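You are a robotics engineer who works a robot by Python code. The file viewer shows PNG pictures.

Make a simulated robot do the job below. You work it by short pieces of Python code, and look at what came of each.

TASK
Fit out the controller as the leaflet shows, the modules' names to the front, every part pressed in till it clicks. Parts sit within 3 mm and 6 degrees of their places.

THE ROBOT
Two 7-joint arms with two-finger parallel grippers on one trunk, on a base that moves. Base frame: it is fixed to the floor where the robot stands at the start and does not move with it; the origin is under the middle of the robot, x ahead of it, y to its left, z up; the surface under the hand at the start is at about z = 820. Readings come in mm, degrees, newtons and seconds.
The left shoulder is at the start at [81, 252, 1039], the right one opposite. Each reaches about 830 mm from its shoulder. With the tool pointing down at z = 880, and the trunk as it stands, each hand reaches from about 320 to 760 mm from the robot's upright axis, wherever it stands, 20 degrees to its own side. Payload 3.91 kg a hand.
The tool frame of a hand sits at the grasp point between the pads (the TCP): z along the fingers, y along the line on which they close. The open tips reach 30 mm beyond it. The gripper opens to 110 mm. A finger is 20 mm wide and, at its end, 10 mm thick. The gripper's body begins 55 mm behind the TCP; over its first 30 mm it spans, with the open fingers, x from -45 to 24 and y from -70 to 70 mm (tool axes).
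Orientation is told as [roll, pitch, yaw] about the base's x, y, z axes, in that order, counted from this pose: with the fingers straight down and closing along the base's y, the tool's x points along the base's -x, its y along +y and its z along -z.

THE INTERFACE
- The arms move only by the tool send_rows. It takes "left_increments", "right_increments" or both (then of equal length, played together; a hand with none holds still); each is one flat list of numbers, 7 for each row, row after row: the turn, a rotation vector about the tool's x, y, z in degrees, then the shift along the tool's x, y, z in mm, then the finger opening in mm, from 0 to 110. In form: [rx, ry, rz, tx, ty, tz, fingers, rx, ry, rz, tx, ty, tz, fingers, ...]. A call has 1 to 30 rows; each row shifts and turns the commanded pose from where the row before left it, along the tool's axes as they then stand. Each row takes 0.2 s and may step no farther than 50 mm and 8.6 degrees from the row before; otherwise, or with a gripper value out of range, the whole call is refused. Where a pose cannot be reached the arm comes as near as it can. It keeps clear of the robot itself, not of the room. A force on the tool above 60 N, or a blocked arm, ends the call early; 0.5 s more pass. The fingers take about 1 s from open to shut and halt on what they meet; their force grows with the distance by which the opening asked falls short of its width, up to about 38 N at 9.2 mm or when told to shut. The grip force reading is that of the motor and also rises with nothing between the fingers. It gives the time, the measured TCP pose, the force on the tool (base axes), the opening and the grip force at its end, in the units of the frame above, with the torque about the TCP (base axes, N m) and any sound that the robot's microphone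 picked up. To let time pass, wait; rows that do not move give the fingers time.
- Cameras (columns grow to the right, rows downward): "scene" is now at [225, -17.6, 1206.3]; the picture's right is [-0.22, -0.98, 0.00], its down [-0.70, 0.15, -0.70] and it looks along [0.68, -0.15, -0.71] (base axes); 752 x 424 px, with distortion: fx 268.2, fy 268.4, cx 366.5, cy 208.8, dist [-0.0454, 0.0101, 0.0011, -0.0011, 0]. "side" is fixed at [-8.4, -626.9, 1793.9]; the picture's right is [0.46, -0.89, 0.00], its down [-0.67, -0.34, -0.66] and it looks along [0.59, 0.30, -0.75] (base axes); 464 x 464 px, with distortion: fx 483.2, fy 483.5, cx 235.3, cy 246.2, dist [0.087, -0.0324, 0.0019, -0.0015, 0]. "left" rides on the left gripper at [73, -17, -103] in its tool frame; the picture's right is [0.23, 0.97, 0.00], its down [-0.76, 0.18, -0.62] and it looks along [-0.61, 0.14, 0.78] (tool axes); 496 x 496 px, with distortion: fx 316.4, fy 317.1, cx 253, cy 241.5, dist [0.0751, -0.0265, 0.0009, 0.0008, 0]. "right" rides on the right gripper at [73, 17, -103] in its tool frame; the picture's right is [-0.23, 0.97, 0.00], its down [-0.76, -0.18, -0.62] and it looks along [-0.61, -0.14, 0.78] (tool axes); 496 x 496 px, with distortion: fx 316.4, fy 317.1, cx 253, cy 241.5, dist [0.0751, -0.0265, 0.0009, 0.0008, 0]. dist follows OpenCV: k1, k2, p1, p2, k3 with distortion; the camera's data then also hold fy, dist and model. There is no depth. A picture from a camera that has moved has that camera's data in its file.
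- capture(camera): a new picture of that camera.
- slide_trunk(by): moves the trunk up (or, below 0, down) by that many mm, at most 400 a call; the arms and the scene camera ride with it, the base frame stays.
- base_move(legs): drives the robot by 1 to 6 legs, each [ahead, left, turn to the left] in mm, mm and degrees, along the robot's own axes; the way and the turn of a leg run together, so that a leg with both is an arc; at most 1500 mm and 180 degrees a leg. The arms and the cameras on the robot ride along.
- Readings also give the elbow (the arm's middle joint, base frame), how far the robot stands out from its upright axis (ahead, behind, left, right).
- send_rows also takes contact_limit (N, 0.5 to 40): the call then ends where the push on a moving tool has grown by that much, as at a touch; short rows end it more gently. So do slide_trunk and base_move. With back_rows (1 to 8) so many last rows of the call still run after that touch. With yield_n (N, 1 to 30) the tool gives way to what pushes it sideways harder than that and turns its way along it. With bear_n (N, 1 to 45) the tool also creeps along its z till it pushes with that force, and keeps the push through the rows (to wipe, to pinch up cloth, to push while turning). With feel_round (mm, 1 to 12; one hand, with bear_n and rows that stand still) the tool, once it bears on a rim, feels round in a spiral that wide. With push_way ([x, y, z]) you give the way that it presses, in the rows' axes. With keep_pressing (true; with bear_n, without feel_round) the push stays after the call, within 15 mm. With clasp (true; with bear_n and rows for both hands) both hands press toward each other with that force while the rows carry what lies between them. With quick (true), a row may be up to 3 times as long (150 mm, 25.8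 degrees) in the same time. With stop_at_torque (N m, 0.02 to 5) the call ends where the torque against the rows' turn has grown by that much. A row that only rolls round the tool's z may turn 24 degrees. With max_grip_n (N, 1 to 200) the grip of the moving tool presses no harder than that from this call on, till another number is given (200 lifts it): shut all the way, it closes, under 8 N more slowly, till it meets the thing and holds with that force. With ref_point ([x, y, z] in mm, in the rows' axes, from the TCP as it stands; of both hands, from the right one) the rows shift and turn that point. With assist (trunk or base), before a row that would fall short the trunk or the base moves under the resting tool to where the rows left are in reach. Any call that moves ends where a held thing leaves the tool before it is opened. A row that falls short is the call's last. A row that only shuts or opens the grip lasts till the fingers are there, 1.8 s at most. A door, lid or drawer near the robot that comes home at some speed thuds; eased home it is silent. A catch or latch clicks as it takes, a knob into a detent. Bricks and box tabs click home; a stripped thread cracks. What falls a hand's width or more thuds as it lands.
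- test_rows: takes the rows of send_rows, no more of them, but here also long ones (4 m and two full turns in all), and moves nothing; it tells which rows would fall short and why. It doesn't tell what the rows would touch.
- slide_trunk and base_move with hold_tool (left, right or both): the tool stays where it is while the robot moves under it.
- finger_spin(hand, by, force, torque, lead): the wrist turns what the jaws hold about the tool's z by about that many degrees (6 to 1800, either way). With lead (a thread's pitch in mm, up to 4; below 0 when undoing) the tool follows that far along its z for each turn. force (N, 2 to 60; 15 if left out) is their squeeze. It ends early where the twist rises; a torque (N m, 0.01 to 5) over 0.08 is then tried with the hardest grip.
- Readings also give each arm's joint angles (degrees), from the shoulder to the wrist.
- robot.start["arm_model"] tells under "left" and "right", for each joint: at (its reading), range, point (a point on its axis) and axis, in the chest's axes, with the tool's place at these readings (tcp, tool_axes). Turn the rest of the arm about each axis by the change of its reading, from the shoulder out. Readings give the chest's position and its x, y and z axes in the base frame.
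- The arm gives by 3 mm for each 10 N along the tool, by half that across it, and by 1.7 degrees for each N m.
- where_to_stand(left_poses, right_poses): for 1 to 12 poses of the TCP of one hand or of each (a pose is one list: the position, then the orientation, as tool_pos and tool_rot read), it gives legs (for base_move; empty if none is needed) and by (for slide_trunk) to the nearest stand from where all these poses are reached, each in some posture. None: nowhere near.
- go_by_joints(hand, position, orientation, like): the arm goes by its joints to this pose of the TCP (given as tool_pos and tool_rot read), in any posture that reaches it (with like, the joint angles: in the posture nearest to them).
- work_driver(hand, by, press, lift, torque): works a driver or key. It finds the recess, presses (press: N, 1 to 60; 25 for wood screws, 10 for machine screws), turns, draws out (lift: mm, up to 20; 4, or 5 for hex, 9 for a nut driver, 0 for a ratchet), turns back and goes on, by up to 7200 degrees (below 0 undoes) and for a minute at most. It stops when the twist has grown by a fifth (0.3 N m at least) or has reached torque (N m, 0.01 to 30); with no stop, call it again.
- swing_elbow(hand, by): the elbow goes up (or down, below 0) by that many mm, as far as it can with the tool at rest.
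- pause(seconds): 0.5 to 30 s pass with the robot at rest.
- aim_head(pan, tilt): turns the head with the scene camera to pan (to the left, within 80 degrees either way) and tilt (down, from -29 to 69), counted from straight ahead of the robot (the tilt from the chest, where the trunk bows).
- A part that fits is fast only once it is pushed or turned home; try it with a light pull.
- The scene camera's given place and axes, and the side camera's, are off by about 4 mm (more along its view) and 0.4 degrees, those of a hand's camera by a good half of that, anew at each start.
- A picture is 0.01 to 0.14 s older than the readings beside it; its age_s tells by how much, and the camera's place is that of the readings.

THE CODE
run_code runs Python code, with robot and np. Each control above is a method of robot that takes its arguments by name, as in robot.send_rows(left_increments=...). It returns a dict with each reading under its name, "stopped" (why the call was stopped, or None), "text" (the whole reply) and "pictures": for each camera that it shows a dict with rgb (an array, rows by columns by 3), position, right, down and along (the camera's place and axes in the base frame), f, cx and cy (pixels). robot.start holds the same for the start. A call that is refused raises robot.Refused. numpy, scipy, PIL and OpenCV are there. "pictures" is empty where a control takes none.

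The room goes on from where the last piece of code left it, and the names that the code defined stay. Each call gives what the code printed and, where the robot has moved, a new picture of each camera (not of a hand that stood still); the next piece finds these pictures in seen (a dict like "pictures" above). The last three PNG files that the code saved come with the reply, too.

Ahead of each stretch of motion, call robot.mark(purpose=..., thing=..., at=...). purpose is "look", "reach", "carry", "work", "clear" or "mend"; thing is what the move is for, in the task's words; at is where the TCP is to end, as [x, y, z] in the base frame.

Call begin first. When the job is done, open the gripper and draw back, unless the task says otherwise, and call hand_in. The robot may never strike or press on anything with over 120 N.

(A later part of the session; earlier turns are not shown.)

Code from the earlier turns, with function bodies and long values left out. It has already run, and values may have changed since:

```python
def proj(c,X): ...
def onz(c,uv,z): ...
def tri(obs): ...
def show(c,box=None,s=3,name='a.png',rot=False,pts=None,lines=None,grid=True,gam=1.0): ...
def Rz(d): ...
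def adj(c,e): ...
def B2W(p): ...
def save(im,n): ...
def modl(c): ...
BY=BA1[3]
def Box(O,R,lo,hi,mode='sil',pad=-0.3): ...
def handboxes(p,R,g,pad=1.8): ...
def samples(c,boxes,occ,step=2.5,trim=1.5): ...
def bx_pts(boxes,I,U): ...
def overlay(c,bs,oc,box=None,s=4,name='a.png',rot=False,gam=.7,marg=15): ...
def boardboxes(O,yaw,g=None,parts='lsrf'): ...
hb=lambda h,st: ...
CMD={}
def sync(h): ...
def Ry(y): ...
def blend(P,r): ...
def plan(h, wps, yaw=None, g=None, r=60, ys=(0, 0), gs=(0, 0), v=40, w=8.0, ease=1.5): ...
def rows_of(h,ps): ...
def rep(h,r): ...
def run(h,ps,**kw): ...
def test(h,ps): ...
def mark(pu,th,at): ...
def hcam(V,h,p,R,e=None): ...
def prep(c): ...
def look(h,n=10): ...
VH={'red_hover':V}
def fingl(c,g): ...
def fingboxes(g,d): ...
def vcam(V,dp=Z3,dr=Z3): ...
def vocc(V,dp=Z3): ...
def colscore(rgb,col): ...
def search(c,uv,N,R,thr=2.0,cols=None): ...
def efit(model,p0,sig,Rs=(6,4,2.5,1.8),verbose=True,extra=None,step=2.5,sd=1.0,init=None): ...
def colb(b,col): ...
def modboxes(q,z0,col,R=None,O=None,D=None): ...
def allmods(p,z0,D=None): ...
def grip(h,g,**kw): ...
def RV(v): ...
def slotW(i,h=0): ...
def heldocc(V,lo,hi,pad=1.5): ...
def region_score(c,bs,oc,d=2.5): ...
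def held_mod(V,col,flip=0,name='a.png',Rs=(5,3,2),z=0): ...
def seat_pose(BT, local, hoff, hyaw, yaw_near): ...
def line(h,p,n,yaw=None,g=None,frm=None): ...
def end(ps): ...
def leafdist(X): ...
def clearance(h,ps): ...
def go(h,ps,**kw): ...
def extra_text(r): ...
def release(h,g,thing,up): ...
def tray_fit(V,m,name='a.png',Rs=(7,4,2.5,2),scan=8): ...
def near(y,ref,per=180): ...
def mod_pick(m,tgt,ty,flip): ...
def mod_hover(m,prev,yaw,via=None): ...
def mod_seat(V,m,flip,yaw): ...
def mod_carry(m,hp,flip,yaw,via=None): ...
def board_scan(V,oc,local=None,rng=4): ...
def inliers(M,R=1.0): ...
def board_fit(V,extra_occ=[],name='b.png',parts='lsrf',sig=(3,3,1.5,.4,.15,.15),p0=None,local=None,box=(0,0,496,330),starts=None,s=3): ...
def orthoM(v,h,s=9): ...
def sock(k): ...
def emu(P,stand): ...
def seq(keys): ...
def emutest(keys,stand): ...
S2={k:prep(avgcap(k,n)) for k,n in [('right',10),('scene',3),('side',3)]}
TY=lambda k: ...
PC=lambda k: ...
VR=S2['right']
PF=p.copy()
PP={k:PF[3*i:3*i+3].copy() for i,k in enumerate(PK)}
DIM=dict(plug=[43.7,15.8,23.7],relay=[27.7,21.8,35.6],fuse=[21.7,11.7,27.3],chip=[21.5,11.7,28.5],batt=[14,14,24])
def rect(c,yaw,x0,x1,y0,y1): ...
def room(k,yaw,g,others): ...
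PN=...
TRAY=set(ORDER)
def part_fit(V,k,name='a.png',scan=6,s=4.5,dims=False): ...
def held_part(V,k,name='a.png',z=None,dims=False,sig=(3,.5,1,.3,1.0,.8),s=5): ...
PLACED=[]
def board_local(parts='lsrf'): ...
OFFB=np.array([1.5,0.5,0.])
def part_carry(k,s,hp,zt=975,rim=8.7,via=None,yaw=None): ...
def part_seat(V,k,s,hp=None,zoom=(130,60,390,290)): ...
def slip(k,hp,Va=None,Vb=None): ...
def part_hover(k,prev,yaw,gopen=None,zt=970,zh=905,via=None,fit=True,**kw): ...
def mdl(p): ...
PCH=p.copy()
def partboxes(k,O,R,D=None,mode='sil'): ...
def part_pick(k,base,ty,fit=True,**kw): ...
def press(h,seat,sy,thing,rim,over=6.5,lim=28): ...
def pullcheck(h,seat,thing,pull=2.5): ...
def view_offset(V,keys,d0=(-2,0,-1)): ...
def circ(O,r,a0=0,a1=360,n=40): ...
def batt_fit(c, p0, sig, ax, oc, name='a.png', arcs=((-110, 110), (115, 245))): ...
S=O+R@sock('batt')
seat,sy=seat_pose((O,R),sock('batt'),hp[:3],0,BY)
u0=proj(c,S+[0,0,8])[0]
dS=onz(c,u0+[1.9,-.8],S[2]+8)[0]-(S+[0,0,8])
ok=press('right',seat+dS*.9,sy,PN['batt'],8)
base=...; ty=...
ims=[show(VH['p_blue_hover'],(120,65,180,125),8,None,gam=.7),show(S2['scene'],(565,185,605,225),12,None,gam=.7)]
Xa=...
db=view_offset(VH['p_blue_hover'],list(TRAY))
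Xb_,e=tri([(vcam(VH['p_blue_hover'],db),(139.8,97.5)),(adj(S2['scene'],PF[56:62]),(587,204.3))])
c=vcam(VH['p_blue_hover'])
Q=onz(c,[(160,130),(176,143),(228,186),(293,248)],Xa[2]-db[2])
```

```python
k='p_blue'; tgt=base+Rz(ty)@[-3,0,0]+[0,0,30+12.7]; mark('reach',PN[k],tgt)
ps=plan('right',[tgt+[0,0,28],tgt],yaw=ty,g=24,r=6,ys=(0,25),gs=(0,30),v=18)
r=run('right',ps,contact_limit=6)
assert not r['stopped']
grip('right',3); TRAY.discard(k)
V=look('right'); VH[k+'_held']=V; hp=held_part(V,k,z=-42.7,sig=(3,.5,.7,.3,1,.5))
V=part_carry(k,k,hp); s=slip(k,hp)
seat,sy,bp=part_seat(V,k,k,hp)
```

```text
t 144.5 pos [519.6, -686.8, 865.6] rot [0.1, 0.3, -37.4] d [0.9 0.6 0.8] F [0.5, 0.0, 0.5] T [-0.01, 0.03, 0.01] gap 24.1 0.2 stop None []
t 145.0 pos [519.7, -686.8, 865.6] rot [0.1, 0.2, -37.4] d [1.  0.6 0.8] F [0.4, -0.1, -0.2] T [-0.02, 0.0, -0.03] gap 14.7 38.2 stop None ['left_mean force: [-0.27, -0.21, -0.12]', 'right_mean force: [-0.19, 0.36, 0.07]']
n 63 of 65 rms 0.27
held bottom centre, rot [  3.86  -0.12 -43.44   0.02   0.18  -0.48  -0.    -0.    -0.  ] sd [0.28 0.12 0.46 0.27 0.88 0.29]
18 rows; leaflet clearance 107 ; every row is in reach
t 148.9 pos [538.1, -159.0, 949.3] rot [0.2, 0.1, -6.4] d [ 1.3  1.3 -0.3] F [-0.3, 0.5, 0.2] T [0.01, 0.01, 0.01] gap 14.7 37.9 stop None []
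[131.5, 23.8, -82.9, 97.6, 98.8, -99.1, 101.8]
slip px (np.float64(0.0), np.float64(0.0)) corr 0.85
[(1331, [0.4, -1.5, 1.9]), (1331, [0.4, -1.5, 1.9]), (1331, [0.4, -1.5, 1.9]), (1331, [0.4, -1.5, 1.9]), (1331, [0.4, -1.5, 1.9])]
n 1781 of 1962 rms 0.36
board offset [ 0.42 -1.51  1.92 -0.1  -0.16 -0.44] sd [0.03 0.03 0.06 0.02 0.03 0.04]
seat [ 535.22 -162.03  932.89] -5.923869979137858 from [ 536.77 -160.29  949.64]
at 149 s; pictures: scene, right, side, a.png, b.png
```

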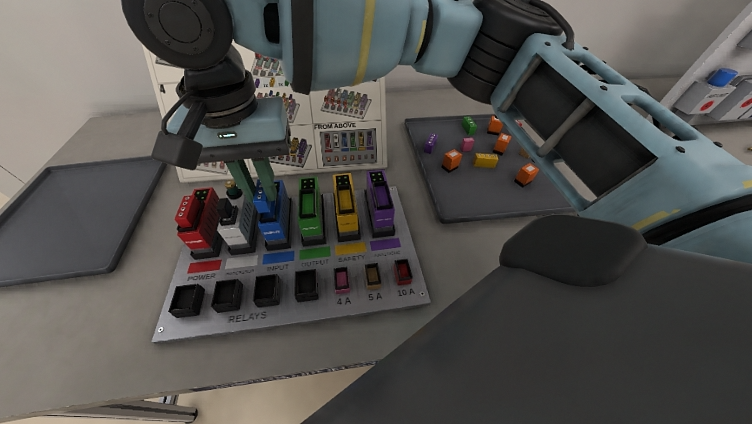

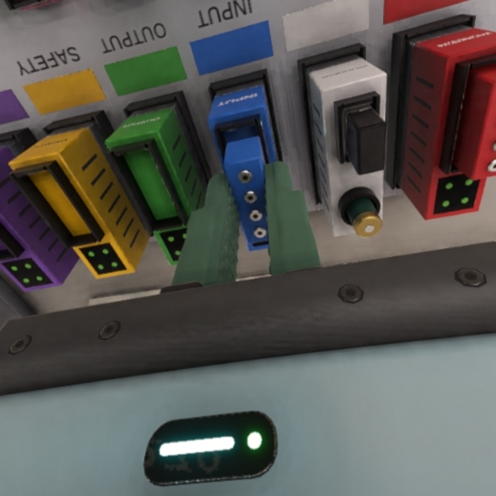

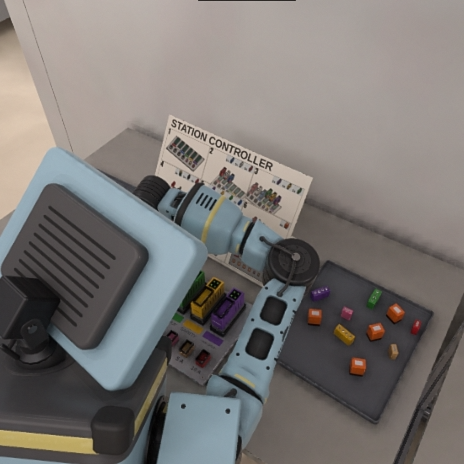

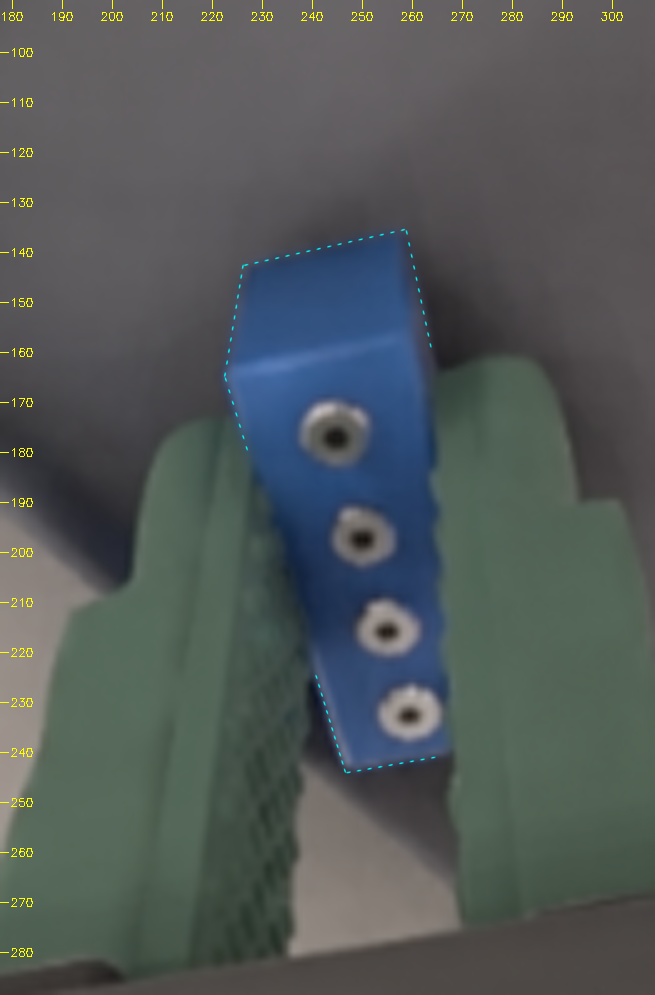

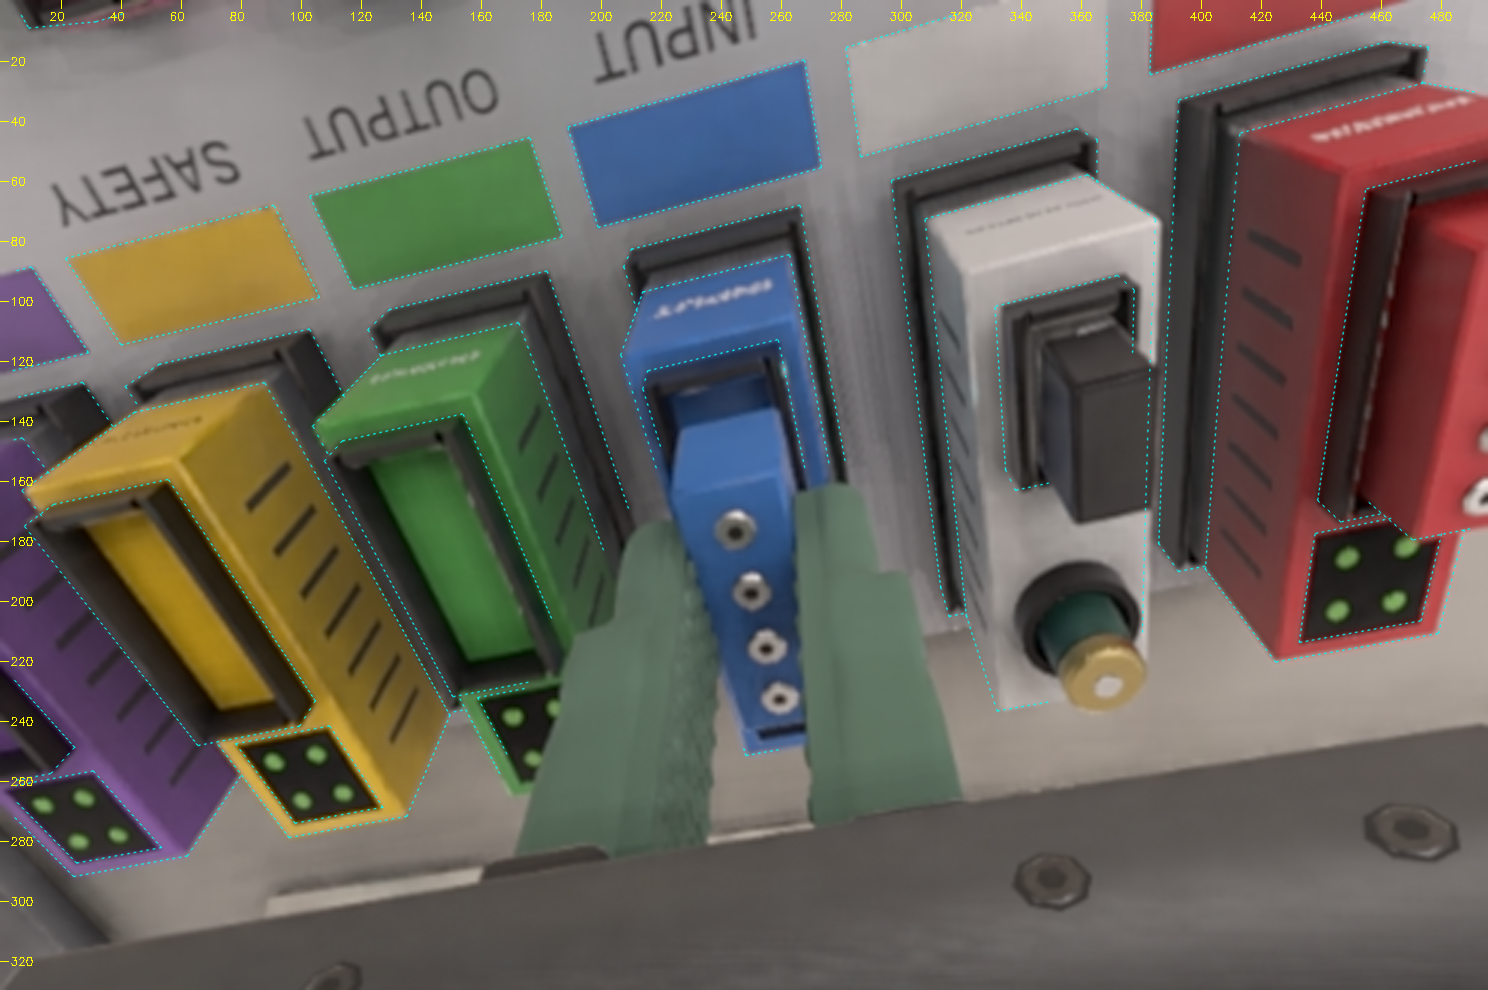

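```python
ok=press('right',seat+[0,.25,-.3],sy-.25,PN[k],8.7); print(ok)
if ok:
    PLACED.append((k,k)); base,ty=part_hover('p_green',k,PP['p_green'][2],via=[[570,-450,970]])
```

```text
t 150.9 pos [536.8, -161.0, 933.0] rot [0.2, 0.0, -6.4] d [1.6 0.8 6.9] F [2.0, -2.0, 15.0] T [-0.14, 0.11, 0.07] gap 14.7 37.9 stop None ['left_mean force: [-0.3, -0.28, 0.36]', 'right_mean force: [2.76, -1.38, 15.01]', 'heard: snap']
t 151.9 pos [534.7, -162.6, 935.9] rot [0.3, 0.0, -6.4] d [-0.5 -0.8  0.1] F [1.8, 0.2, -1.2] T [0.03, -0.07, 0.02] gap 14.7 38.1 stop None ['left_mean force: [0.09, -0.23, -0.05]', 'right_mean force: [2.26, 1.3, -3.84]', 'heard: pop']
True
t 152.4 pos [534.9, -161.6, 935.8] rot [0.3, 0.0, -6.3] d [-0.3  0.2  0. ] F [-0.7, 0.0, 0.8] T [-0.01, -0.03, 0.01] gap 26.9 0.0 stop None ['left_mean force: [0.07, -0.19, 0.08]', 'right_mean force: [0.09, 0.24, -0.57]']
17 rows; leaflet clearance 75 ; every row is in reach
t 156.3 pos [743.0, -617.5, 904.2] rot [0.0, 0.0, -7.6] d [ 0.4 -0.4 -0.8] F [0.5, -0.3, 0.5] T [0.04, 0.01, -0.01] gap 30.3 0.0 stop None []
[123.9, 68.8, -80.6, 70.3, 86.8, -99.1, 29.4]
n 113 of 117 rms 0.23
p_green offset [ 2.01  1.01 -0.04  0.85  0.   -0.    0.  ] sd [0.28 0.13 0.61 0.31]
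[ 742.64 -616.68  821.96] -7.047452382278763
at 156 s; pictures: scene, right, side, a.png
```

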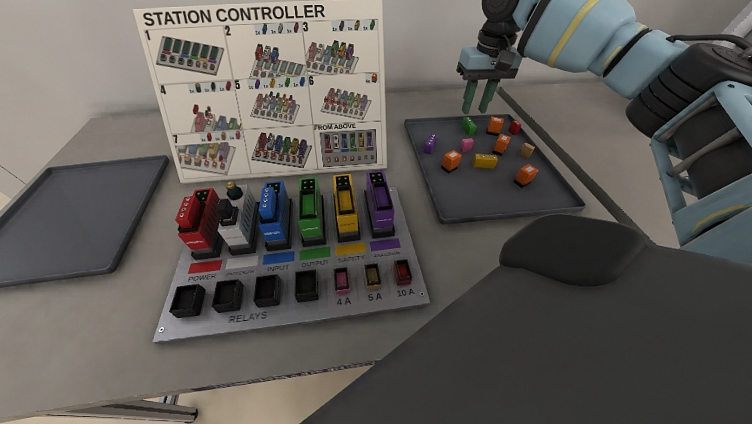

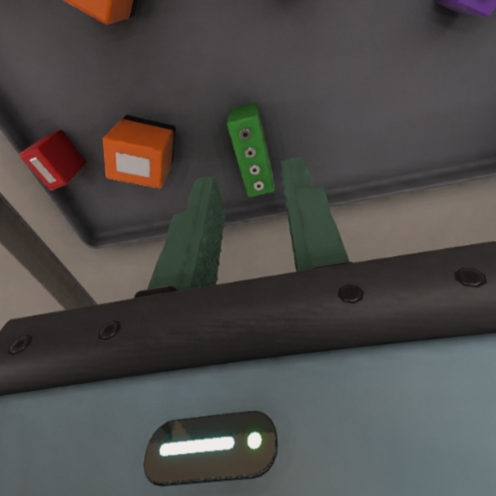

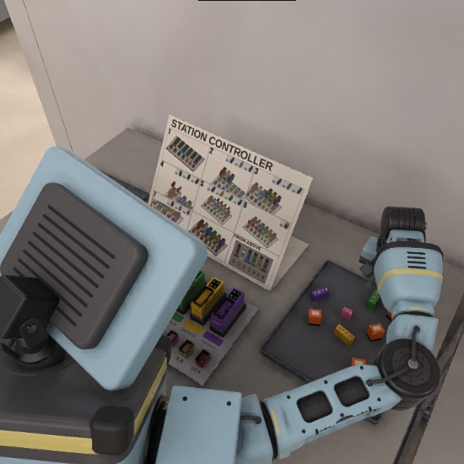

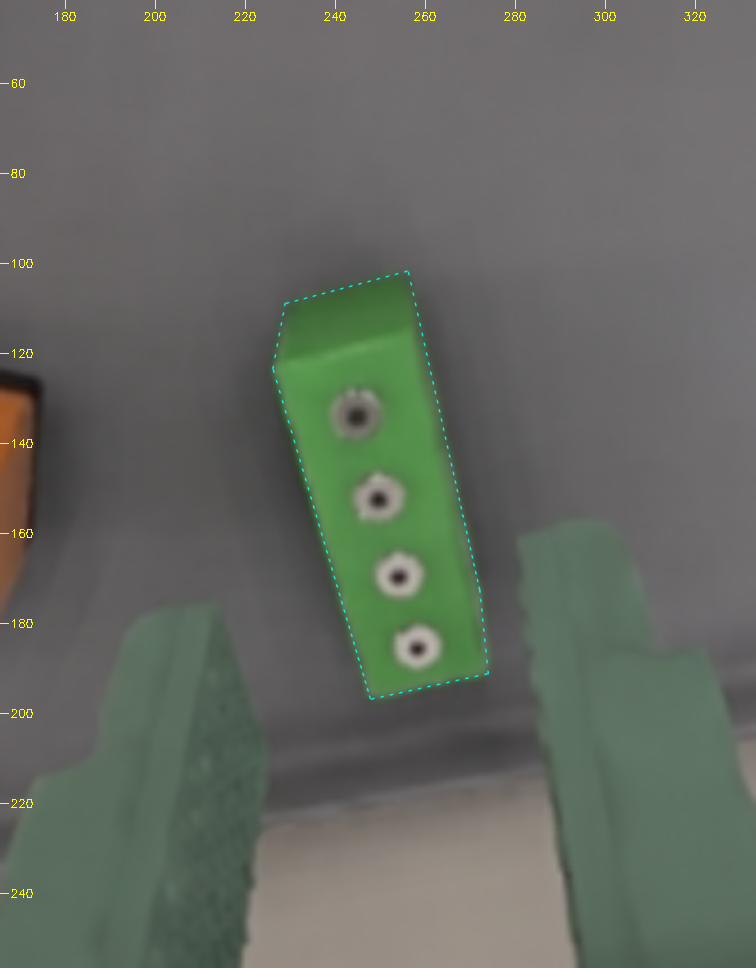

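```python
def pullcheck(h,seat,thing,pull=2.5,need=2.0):
    mark('work',thing+': light pull',seat)
    ps=line(h,seat+[0,0,pull],2); ps+=[ps[-1]]*3; r=run(h,ps)
    return 'pop' not in r['text'] and r[h+'_mean force'][2]<-need
def press(h,seat,sy,thing,rim,over=6.5,lim=28,extra=1.7):
    mark('work',thing+': press home',seat)
    d=CMD[h]['p']-seat; n=max(1,int(np.ceil(np.linalg.norm(d-[0,0,rim+4])/4.5)))
    ps=line(h,seat+[0,0,rim+4],n,yaw=sy); ps+=line(h,seat+[0,0,-over],int(np.ceil((rim+4+over)/4.6)),frm=end(ps)); ps+=[ps[-1]]*2
    r=run(h,ps,contact_limit=lim)
    if r['stopped'] or 'snap' not in r['text']: print('NOT HOME'); return False
    return pullcheck(h,seat,thing,-over+r[h+'_mean force'][2]/2.0+extra)
BLUE=dict(seat=seat.copy(),sy=sy,hp=hp.copy())
k='p_green'; hp=part_pick(k,base,ty,sig=(3,.5,.7,.3,1,.5))
PLACED=[x for x in PLACED if x[0]!='p_blue']
V=part_carry(k,k,hp,via=[[570,-450,975]]); s=slip(k,hp)
L,W,H=DIM['plug']
bp,BT=board_fit(V,heldocc(V,hp[:3]+[-L/2,-W/2,0],hp[:3]+[L/2,W/2,H])+[Box(B2W(sock('p_blue')),Rz(BY),[-22,-8,0],[22,8,29],'occ',2)],p0=np.r_[OFFB,0,0,0])
seat,sy=seat_pose(BT,sock(k),hp[:3],hp[5],BY); print(seat,sy,CMD['right']['p'])
O,R=BT; c=vcam(V); f=lambda p:[(c,[dict(b,mode='sil nobot') for b in partboxes('p_blue',O+R@(sock('p_blue')+p[:3]),R@RV(p[3:]))],vocc(V)+[dict(b,c=O+R@b['c'],R=R,mode='occ') for b in board_local()])]
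print('blue plug off its seat by',efit(f,[0,0,2,0,0,0],[.4,.4,3,1,2,1],Rs=(6,4,2)))
```

```text
t 157.9 pos [742.9, -614.7, 862.6] rot [0.0, -0.3, -7.1] d [ 0.3  2.  -0.9] F [-0.6, 0.1, 0.2] T [-0.02, 0.0, 0.02] gap 14.8 38.1 stop None []
n 70 of 71 rms 0.35
held bottom centre, rot [  0.78   0.11 -41.61  -0.06   0.19   0.05   0.    -0.     0.  ] sd [0.25 0.14 0.42 0.27 0.85 0.36]
16 rows; leaflet clearance 79 ; every row is in reach
t 161.5 pos [534.3, -215.6, 944.2] rot [0.1, 0.0, -6.2] d [ 0.6  0.7 -3.6] F [0.7, -0.9, -0.2] T [-0.01, 0.01, 0.0] gap 14.8 37.9 stop None []
[130.8, 33.5, -82.1, 107.8, 99.3, -99.4, 102.2]
slip px (np.float64(0.0), np.float64(0.0)) corr 0.94
[(1190, [0.9, -0.3, 4.4]), (1189, [0.9, -0.3, 4.4]), (1189, [0.9, -0.3, 4.4]), (1189, [0.9, -0.3, 4.4]), (1189, [0.9, -0.3, 4.4])]
n 1562 of 1699 rms 0.34
board offset [ 0.93 -0.35  4.41 -0.08  0.01 -0.19] sd [0.03 0.03 0.06 0.02 0.04 0.04]
[ 532.89 -217.25  933.52] -6.430332125588046 [ 533.68 -216.29  947.81]
n 58 of 63 rms 0.34
blue plug off its seat by [ 0.18 -0.1   1.38 -0.11  1.45  0.16]
at 162 s; pictures: scene, right, side, a.png, b.png
```

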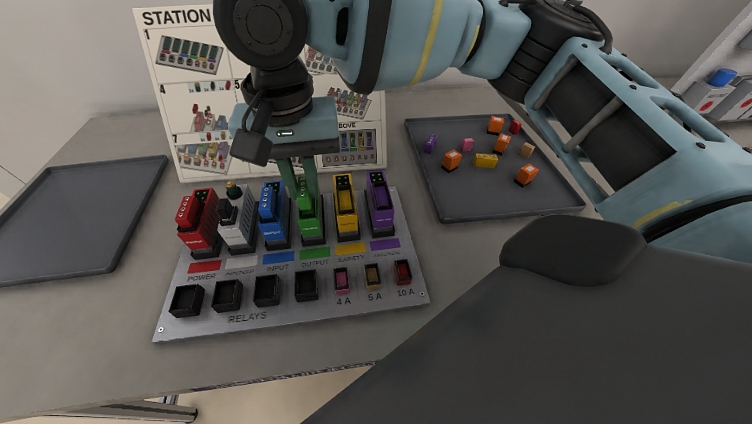

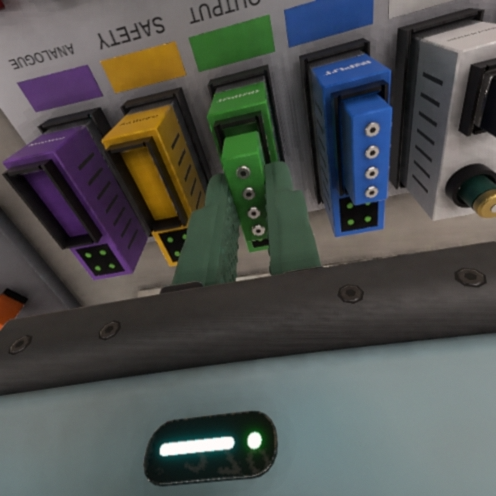

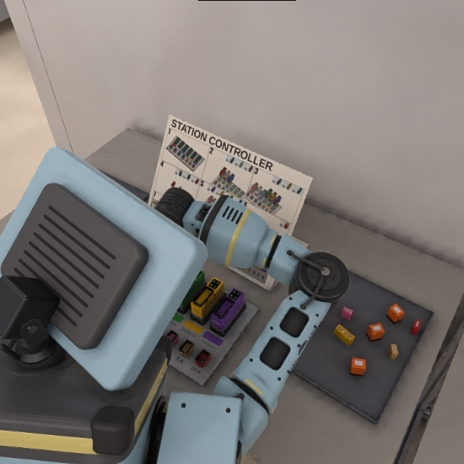

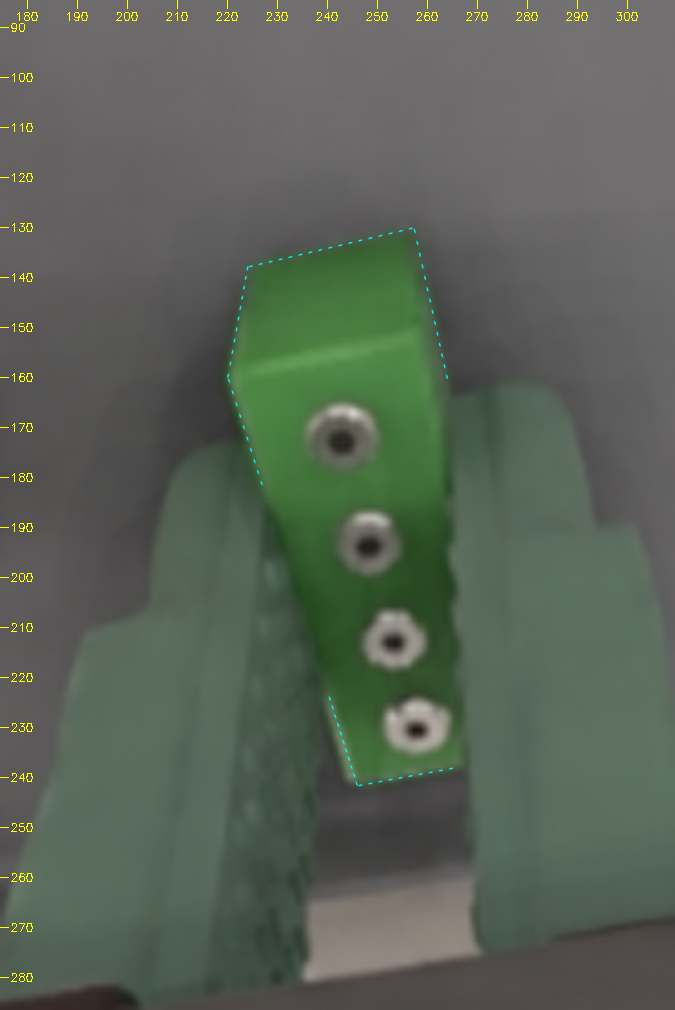

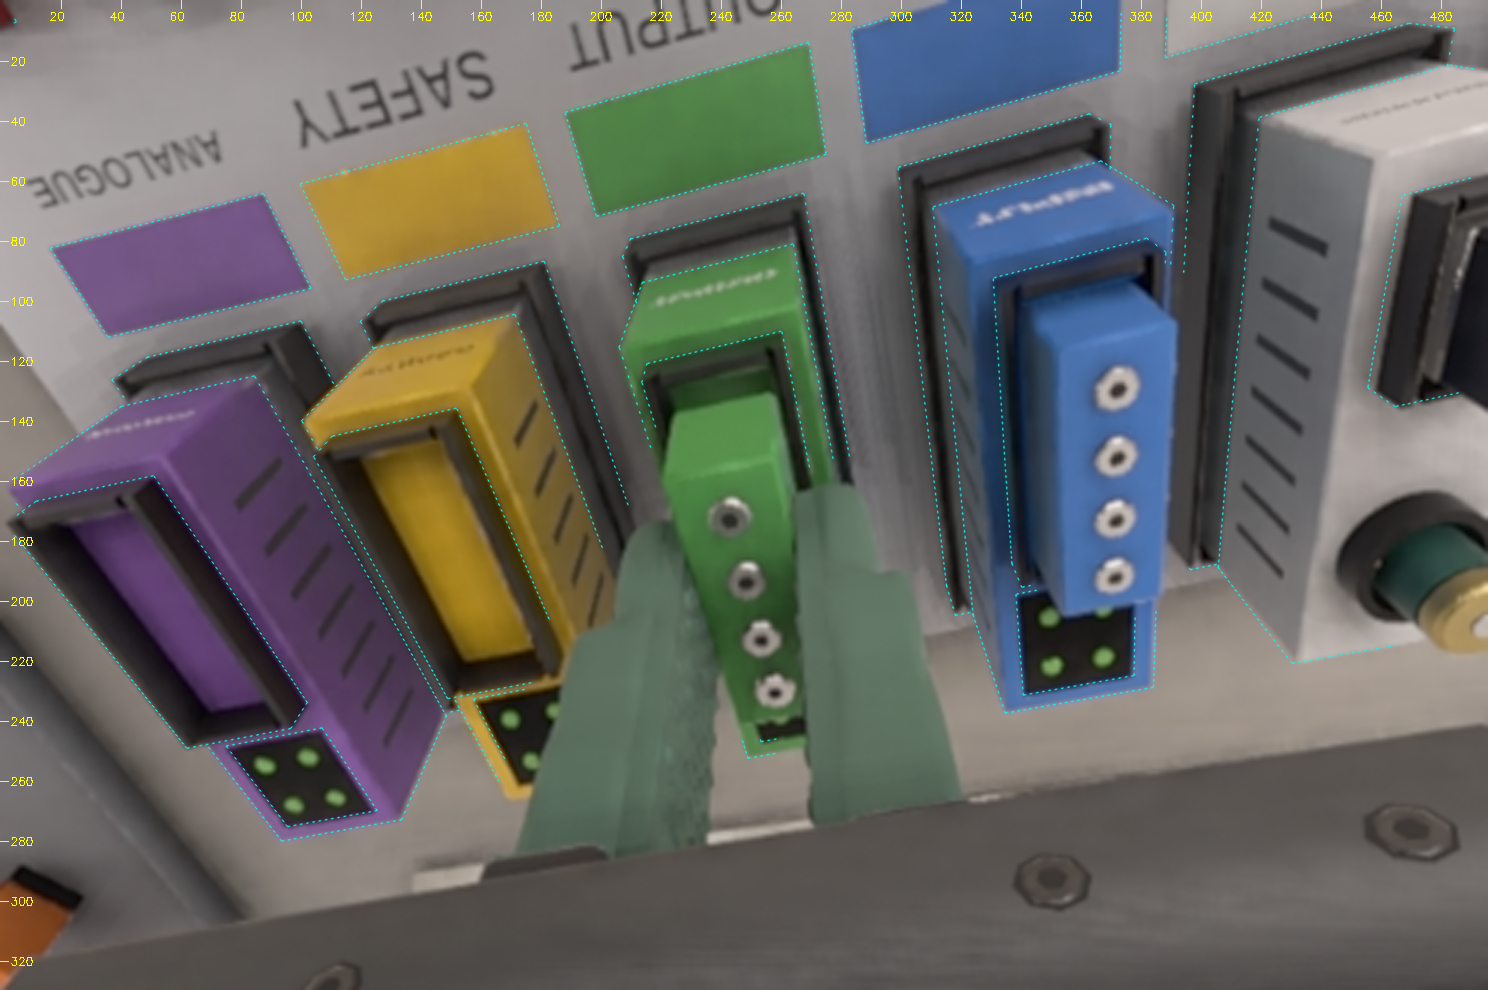

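```python
seat[2]-=1.5
ok=press('right',seat,sy,PN[k],10,extra=1.7); print(ok)
```

```text
t 163.3 pos [533.3, -218.0, 930.5] rot [0.1, -0.4, -6.2] d [ 0.4 -0.7  5. ] F [-0.1, -1.5, 13.0] T [-0.12, 0.0, -0.01] gap 14.8 37.6 stop None ['left_mean force: [-0.18, 0.13, 0.2]', 'right_mean force: [0.63, -1.19, 13.52]', 'heard: snap']
t 164.4 pos [533.7, -217.8, 933.9] rot [0.0, -0.2, -6.3] d [ 0.8 -0.5 -0.1] F [0.7, -1.1, 0.3] T [-0.01, 0.0, 0.0] gap 14.8 37.9 stop None ['left_mean force: [-0.04, -0.07, 0.1]', 'right_mean force: [0.41, 0.5, -1.05]', 'heard: pop']
False
at 164 s; pictures: scene, right, side
```

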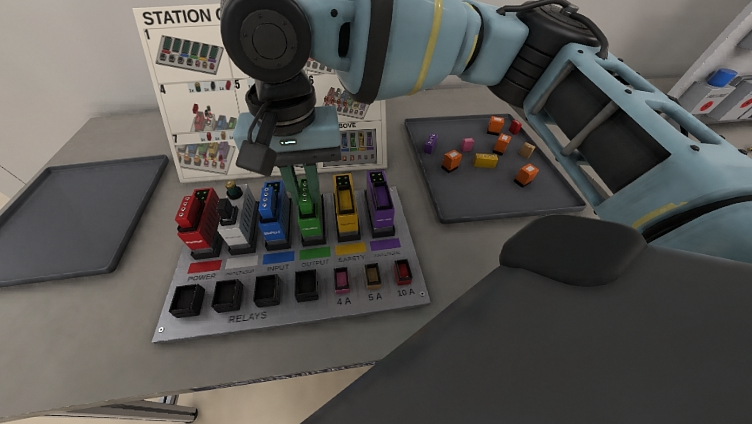

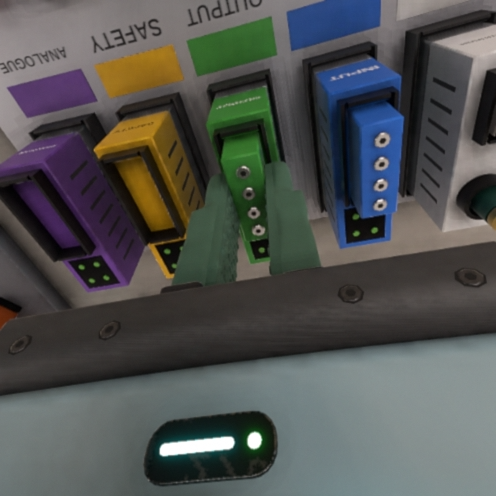

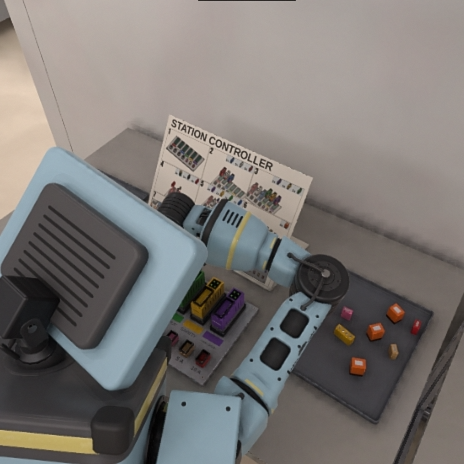

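```python
def pullcheck(h,thing,F0,want=3.0):
    mark('work',thing+': light pull',CMD[h]['p']); z0=CMD[h]['p'][2]
    ps=line(h,CMD[h]['p']+[0,0,F0/3.1],1); r=run(h,ps*3); F=r[h+'_mean force'][2]
    for i in range(3):
        if 'pop' in r['text']: return False
        if F<-(want-1.0): return True
        kk=float(np.clip((F0-F)/(CMD[h]['p'][2]-z0),2.0,3.4))
        ps=line(h,CMD[h]['p']+[0,0,min(2.2,(F+want)/(kk*1.08))],1); r=run(h,ps*3); F=r[h+'_mean force'][2]
    return 'pop' not in r['text'] and F<-(want-1.0)
def press(h,seat,sy,thing,rim,over=5.5,lim=28,want=3.0,pre=None,purpose='work'):
    mark(purpose,thing+': press home',seat)
    if pre is None:
        d=CMD[h]['p']-seat; n=max(1,int(np.ceil(np.linalg.norm(d-[0,0,rim+4])/4.5))); ps=line(h,seat+[0,0,rim+4],n,yaw=sy)
    else: ps=pre
    ps=ps+line(h,seat+[0,0,-over],int(np.ceil((rim+4+over)/4.6)),frm=end(ps)); ps+=[ps[-1]]*2
    r=run(h,ps,contact_limit=lim)
    if r['stopped'] or 'snap' not in r['text']: print('NOT HOME'); return False
    return pullcheck(h,thing,r[h+'_mean force'][2],want)
seat[2]=930.6; seat[1]-=.1
ok=press('right',seat,sy,PN[k],8,pre=line('right',seat+[0,0,12],2),purpose='mend'); print(ok)
```

```text
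t 166.2 pos [533.9, -216.4, 930.8] rot [0.2, -0.3, -6.2] d [1.  1.  5.7] F [0.5, -1.2, 14.5] T [-0.12, 0.06, -0.01] gap 14.8 37.9 stop None ['left_mean force: [0.21, -0.04, 0.07]', 'right_mean force: [-0.13, -1.17, 13.14]', 'heard: snap']
t 166.9 pos [534.0, -216.3, 930.8] rot [0.2, -0.2, -6.2] d [1.1 1.1 1.5] F [-0.2, 0.3, 2.4] T [-0.05, -0.02, -0.01] gap 14.8 37.7 stop None ['left_mean force: [0.5, -0.17, 0.42]', 'right_mean force: [-0.27, -0.63, 3.03]']
t 167.7 pos [533.9, -216.4, 930.8] rot [0.2, -0.3, -6.2] d [ 1.   1.  -0.7] F [2.4, 0.7, -3.4] T [0.0, -0.08, 0.02] gap 14.8 38.1 stop None ['left_mean force: [0.31, -0.36, -0.22]', 'right_mean force: [2.27, -0.2, -2.08]']
True
at 168 s; pictures: scene, right, side
```

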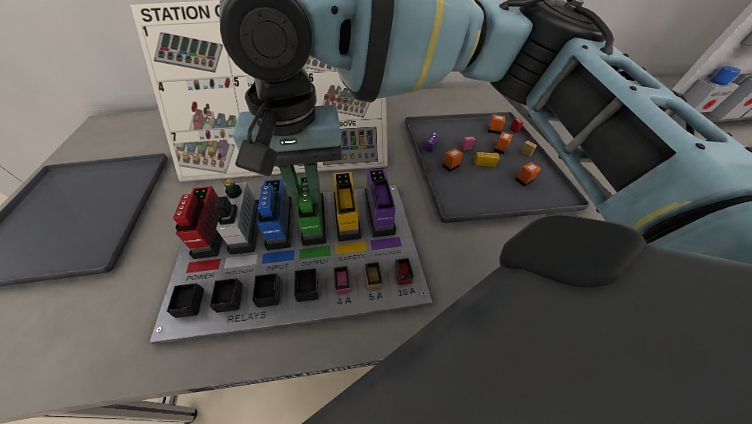

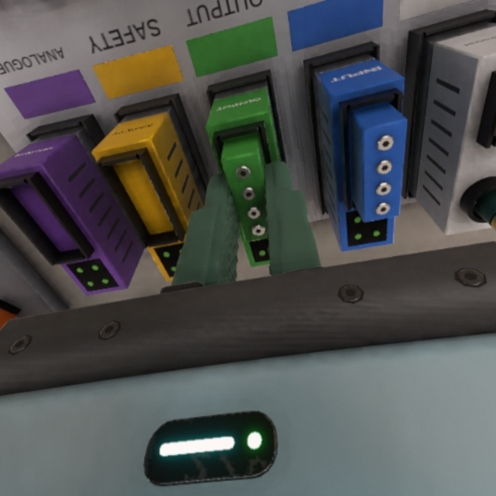

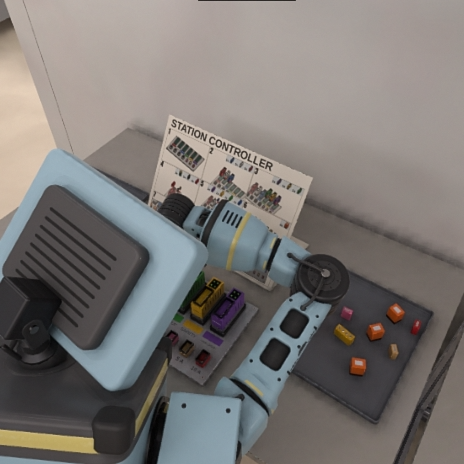

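```python
PLACED.append((k,k)); release('right',27,PN[k],960)
p0=CMD['right']['p'].copy(); tb=np.r_[(seat+Rz(sy)@[.78,56.05,0])[:2],931.9]; k='p_blue'
mark('mend',PN[k],tb)
ps=plan('right',[np.r_[p0[:2],962],np.r_[tb[:2],962],tb],g=28,r=[(12,22),(22,12)],v=20); C=ps[-1]
r=go('right',ps+[(C[0],C[1],3,C[3])])
V=look('right'); VH['blue2_held']=V; show(V,(150,70,350,270),5,'a.png',gam=.7)
s=slip(k,np.array([.78,0,-41.6]),VH['p_green_over'],V)
```

```text
t 168.2 pos [532.4, -216.3, 932.0] rot [0.2, 0.2, -6.2] d [-0.5  1.1  0.5] F [0.0, 0.3, -0.3] T [0.01, 0.01, 0.0] gap 26.7 0.1 stop None ['left_mean force: [-0.29, -0.06, 0.03]', 'right_mean force: [0.96, 0.28, -0.73]']
8 rows; leaflet clearance 102 ; every row is in reach
t 170.4 pos [540.9, -159.6, 931.7] rot [0.1, 0.3, -6.7] d [ 1.   2.1 -0.2] F [0.4, -0.8, 0.5] T [-0.06, 0.02, 0.03] gap 14.6 38.2 stop None []
[130.3, 24.2, -83.4, 98.2, 97.4, -98.1, 102.0]
slip px (np.float64(0.0), np.float64(-1.0)) corr 0.92
at 170 s; pictures: scene, right, side, a.png
```

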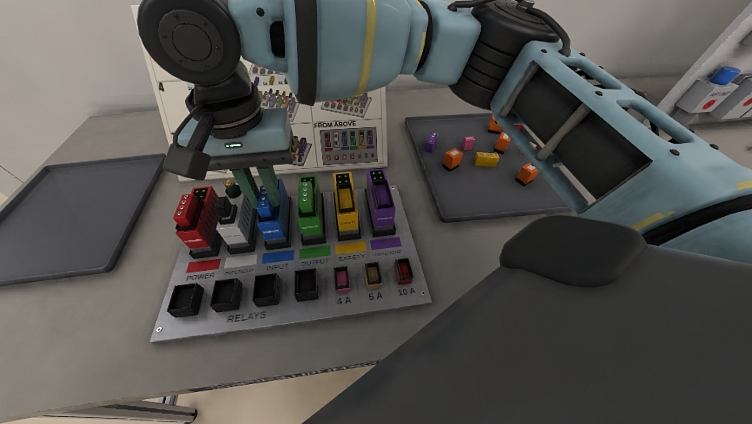

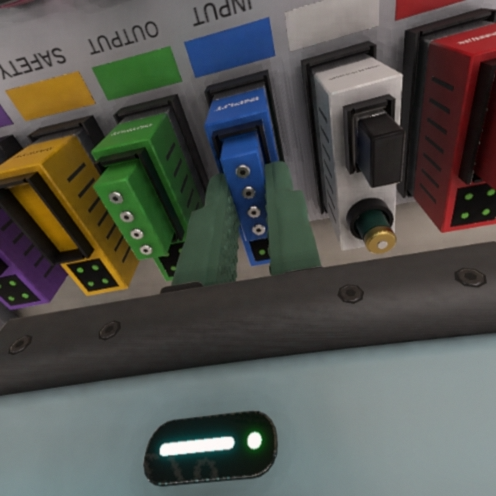

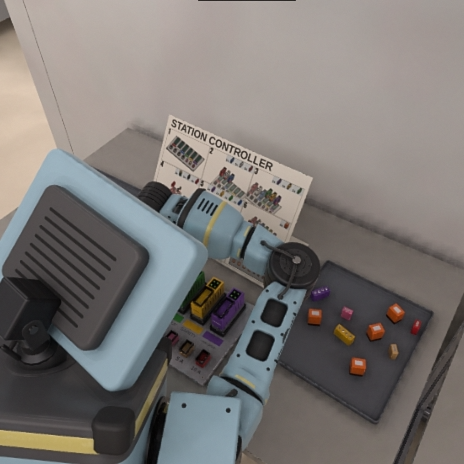

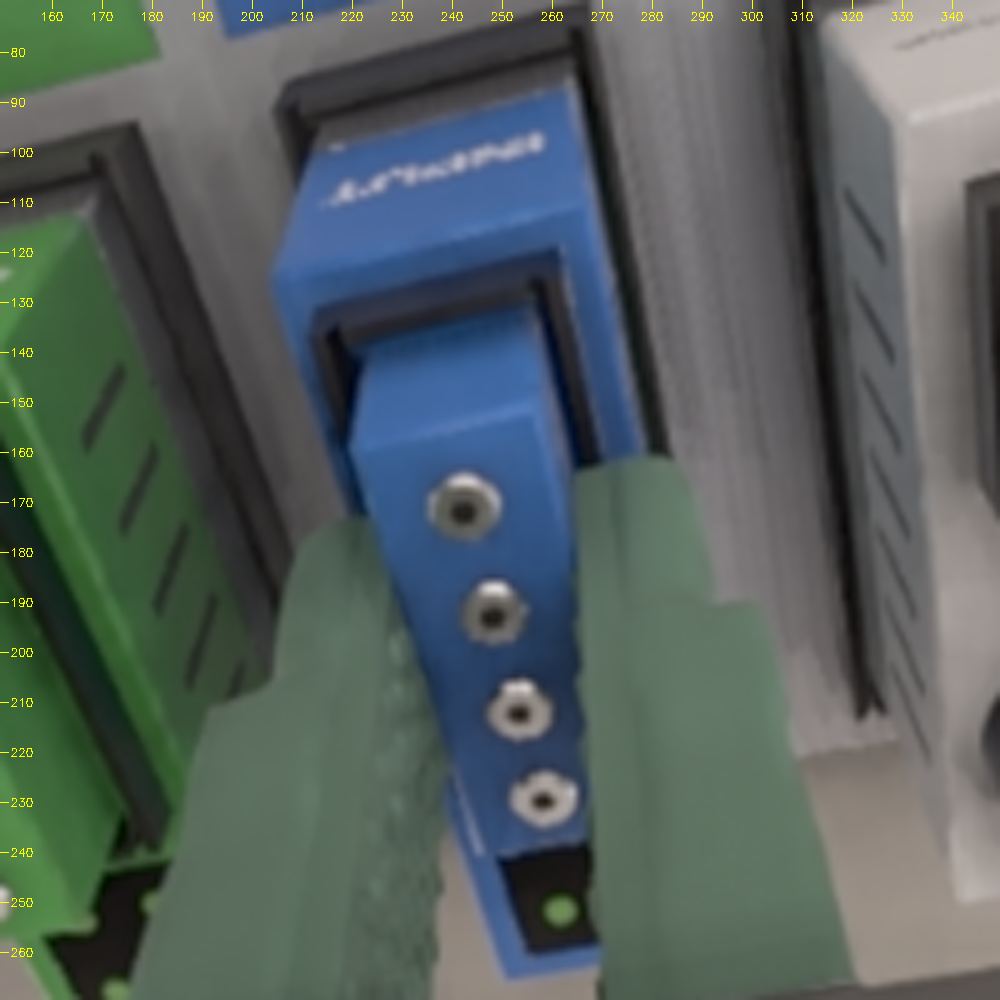

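```python
seat=tb-[0,0,1.4]
ok=press('right',seat,sy,PN[k],8,pre=line('right',seat+[0,0,12],3),purpose='mend',want=3.2); print(ok)
if ok:
    PLACED.append((k,k)); base,ty=part_hover('p_yellow',k,PP['p_yellow'][2],via=[[555,-430,970]])
```

```text
t 172.4 pos [541.5, -160.1, 930.8] rot [0.2, 0.0, -6.6] d [1.6 1.6 5.8] F [-0.1, -1.3, 12.4] T [-0.07, 0.06, 0.03] gap 14.6 38.0 stop None ['left_mean force: [0.1, -0.08, -0.03]', 'right_mean force: [-0.08, -0.96, 13.49]', 'heard: snap']
t 173.1 pos [541.5, -160.1, 930.8] rot [0.2, 0.0, -6.6] d [1.6 1.6 1.4] F [0.2, 0.1, 4.2] T [0.03, 0.01, 0.0] gap 14.6 38.1 stop None ['left_mean force: [0.09, -0.32, -0.1]', 'right_mean force: [0.13, -0.11, 4.5]']
t 173.8 pos [541.6, -159.8, 930.9] rot [0.1, 0.3, -6.6] d [ 1.7  1.9 -0.7] F [-0.3, -2.5, 0.5] T [-0.07, 0.0, 0.05] gap 14.6 38.0 stop None ['left_mean force: [-0.17, 0.1, 0.37]', 'right_mean force: [-0.5, -1.98, 0.65]']
t 174.5 pos [541.7, -159.8, 930.9] rot [0.1, 0.3, -6.6] d [ 1.8  1.9 -2.4] F [-1.0, -0.7, -5.3] T [-0.05, 0.01, 0.01] gap 14.6 38.0 stop None ['left_mean force: [-0.04, -0.06, 0.34]', 'right_mean force: [-0.29, -0.26, -5.29]']
True
t 175.5 pos [541.7, -159.8, 931.1] rot [0.2, 0.3, -6.6] d [ 1.8  1.9 -2.2] F [-0.1, 0.4, -0.6] T [0.0, -0.03, 0.04] gap 26.7 0.0 stop None ['left_mean force: [0.02, 0.08, 0.25]', 'right_mean force: [-0.48, -0.18, -0.46]']
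14 rows; leaflet clearance 85 ; every row is in reach
t 178.9 pos [614.8, -583.9, 905.1] rot [0.1, 0.0, 69.5] d [-0.5  1.   0.1] F [0.2, -0.4, -0.6] T [0.01, -0.01, -0.01] gap 30.7 0.0 stop None []
[119.2, 86.2, -74.7, 107.7, 93.0, -100.2, -27.2]
n 114 of 117 rms 0.18
p_yellow offset [ 2.44  0.29 -0.55 -0.2  -0.    0.   -0.  ] sd [0.15 0.2  0.55 0.27]
[ 615.77 -585.26  821.45] 69.25575824006276
at 179 s; pictures: scene, right, side, a.png
```

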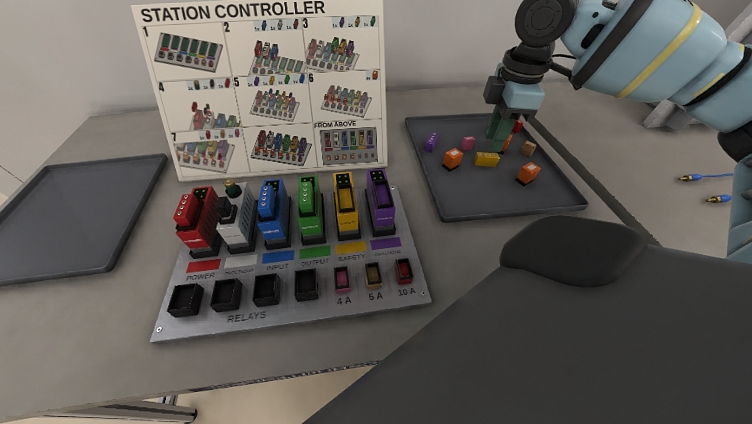

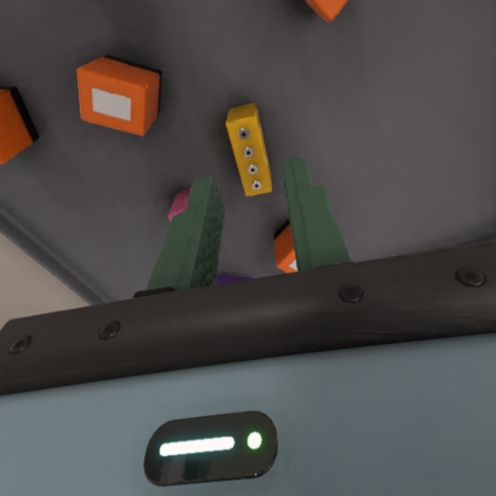

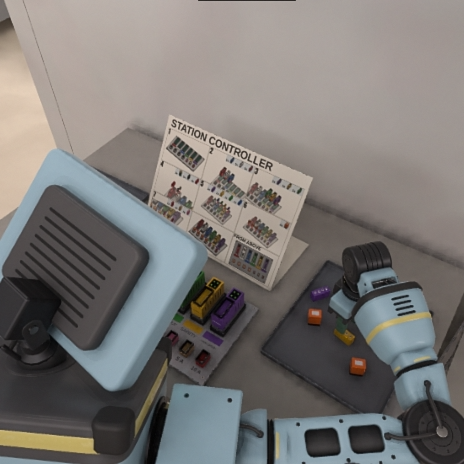

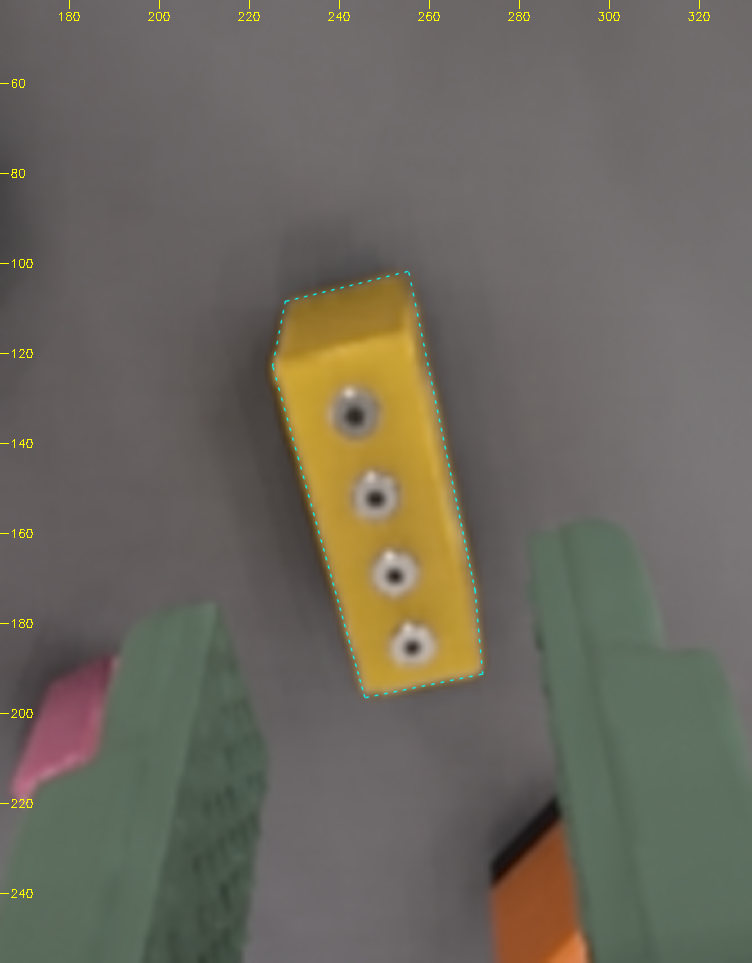

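```python
def pullcheck(h,thing,F0,want=3.0):
    mark('work',thing+': light pull',CMD[h]['p'])
    ps=line(h,CMD[h]['p']+[0,0,F0/2.55],1); r=run(h,ps*3); F=r[h+'_mean force'][2]
    for i in range(4):
        if 'pop' in r['text']: return False
        if F<-(want-1.0): return True
        ps=line(h,CMD[h]['p']+[0,0,min(2.0,(F+want)/2.9)],1); r=run(h,ps*3); F=r[h+'_mean force'][2]
    return 'pop' not in r['text'] and F<-(want-1.0)
OFFB=np.array([.7,0,1.8])
def part_carry(k,s,hp,zt=975,rim=8.7,via=None,yaw=None,gapz=11):
    p0=CMD['right']['p']; yaw=BY if yaw is None else yaw; hv=B2W(sock(s)+[0,0,rim+gapz])+OFFB-Rz(yaw)@[hp[0],0,hp[2]]
    mark('carry',PN[k],hv-[0,0,rim+gapz]); dz=zt-hv[2]
    ps=plan('right',[np.r_[p0[:2],zt]]+(via or [])+[np.r_[hv[:2],zt],hv],yaw=yaw,r=[(min(65,zt-p0[2]-42),70)]+[60]*len(via or [])+[(45,min(dz,22))],ys=(45,15),ease=2.5)
    r=go('right',ps); V=look('right'); VH[k+'_over']=V; return V
k='p_yellow'; hp=part_pick(k,base,ty,sig=(3,.5,.7,.3,1,.5))
V=part_carry(k,k,hp,via=[[555,-430,975]]); s=slip(k,hp)
seat,sy,bp=part_seat(V,k,k,hp)
```

```text
t 180.5 pos [617.5, -584.1, 861.8] rot [0.1, 0.0, 69.5] d [ 1.7  1.2 -1.1] F [-0.3, -0.1, 0.0] T [-0.02, 0.0, -0.01] gap 14.9 38.1 stop None []
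n 71 of 71 rms 0.24
held bottom centre, rot [  0.51  -0.14 -41.41  -0.03   0.04  -0.28   0.    -0.     0.  ] sd [0.23 0.11 0.4  0.25 0.84 0.28]
14 rows; leaflet clearance 87 ; every row is in reach
t 183.8 pos [528.4, -271.8, 949.2] rot [-0.2, 0.0, -6.4] d [ 1.4  0.7 -1.2] F [0.2, 0.2, 0.0] T [0.03, -0.03, -0.02] gap 14.9 38.4 stop None []
[130.2, 42.7, -79.4, 115.4, 101.0, -101.5, 101.1]
slip px (np.float64(0.0), np.float64(0.0)) corr 0.83
[(954, [-0.1, -1.3, 2.6]), (954, [-0.1, -1.3, 2.6]), (954, [-0.1, -1.3, 2.6]), (954, [-0.1, -1.3, 2.6]), (954, [-0.1, -1.3, 2.6])]
n 1352 of 1485 rms 0.38
board offset [-0.08 -1.29  2.61  0.02  0.01 -0.31] sd [0.03 0.03 0.07 0.02 0.05 0.05]
seat [ 525.9  -273.65  931.52] -5.998351660671155 from [ 527.   -272.48  950.41]
at 184 s; pictures: scene, right, side, a.png, b.png
```

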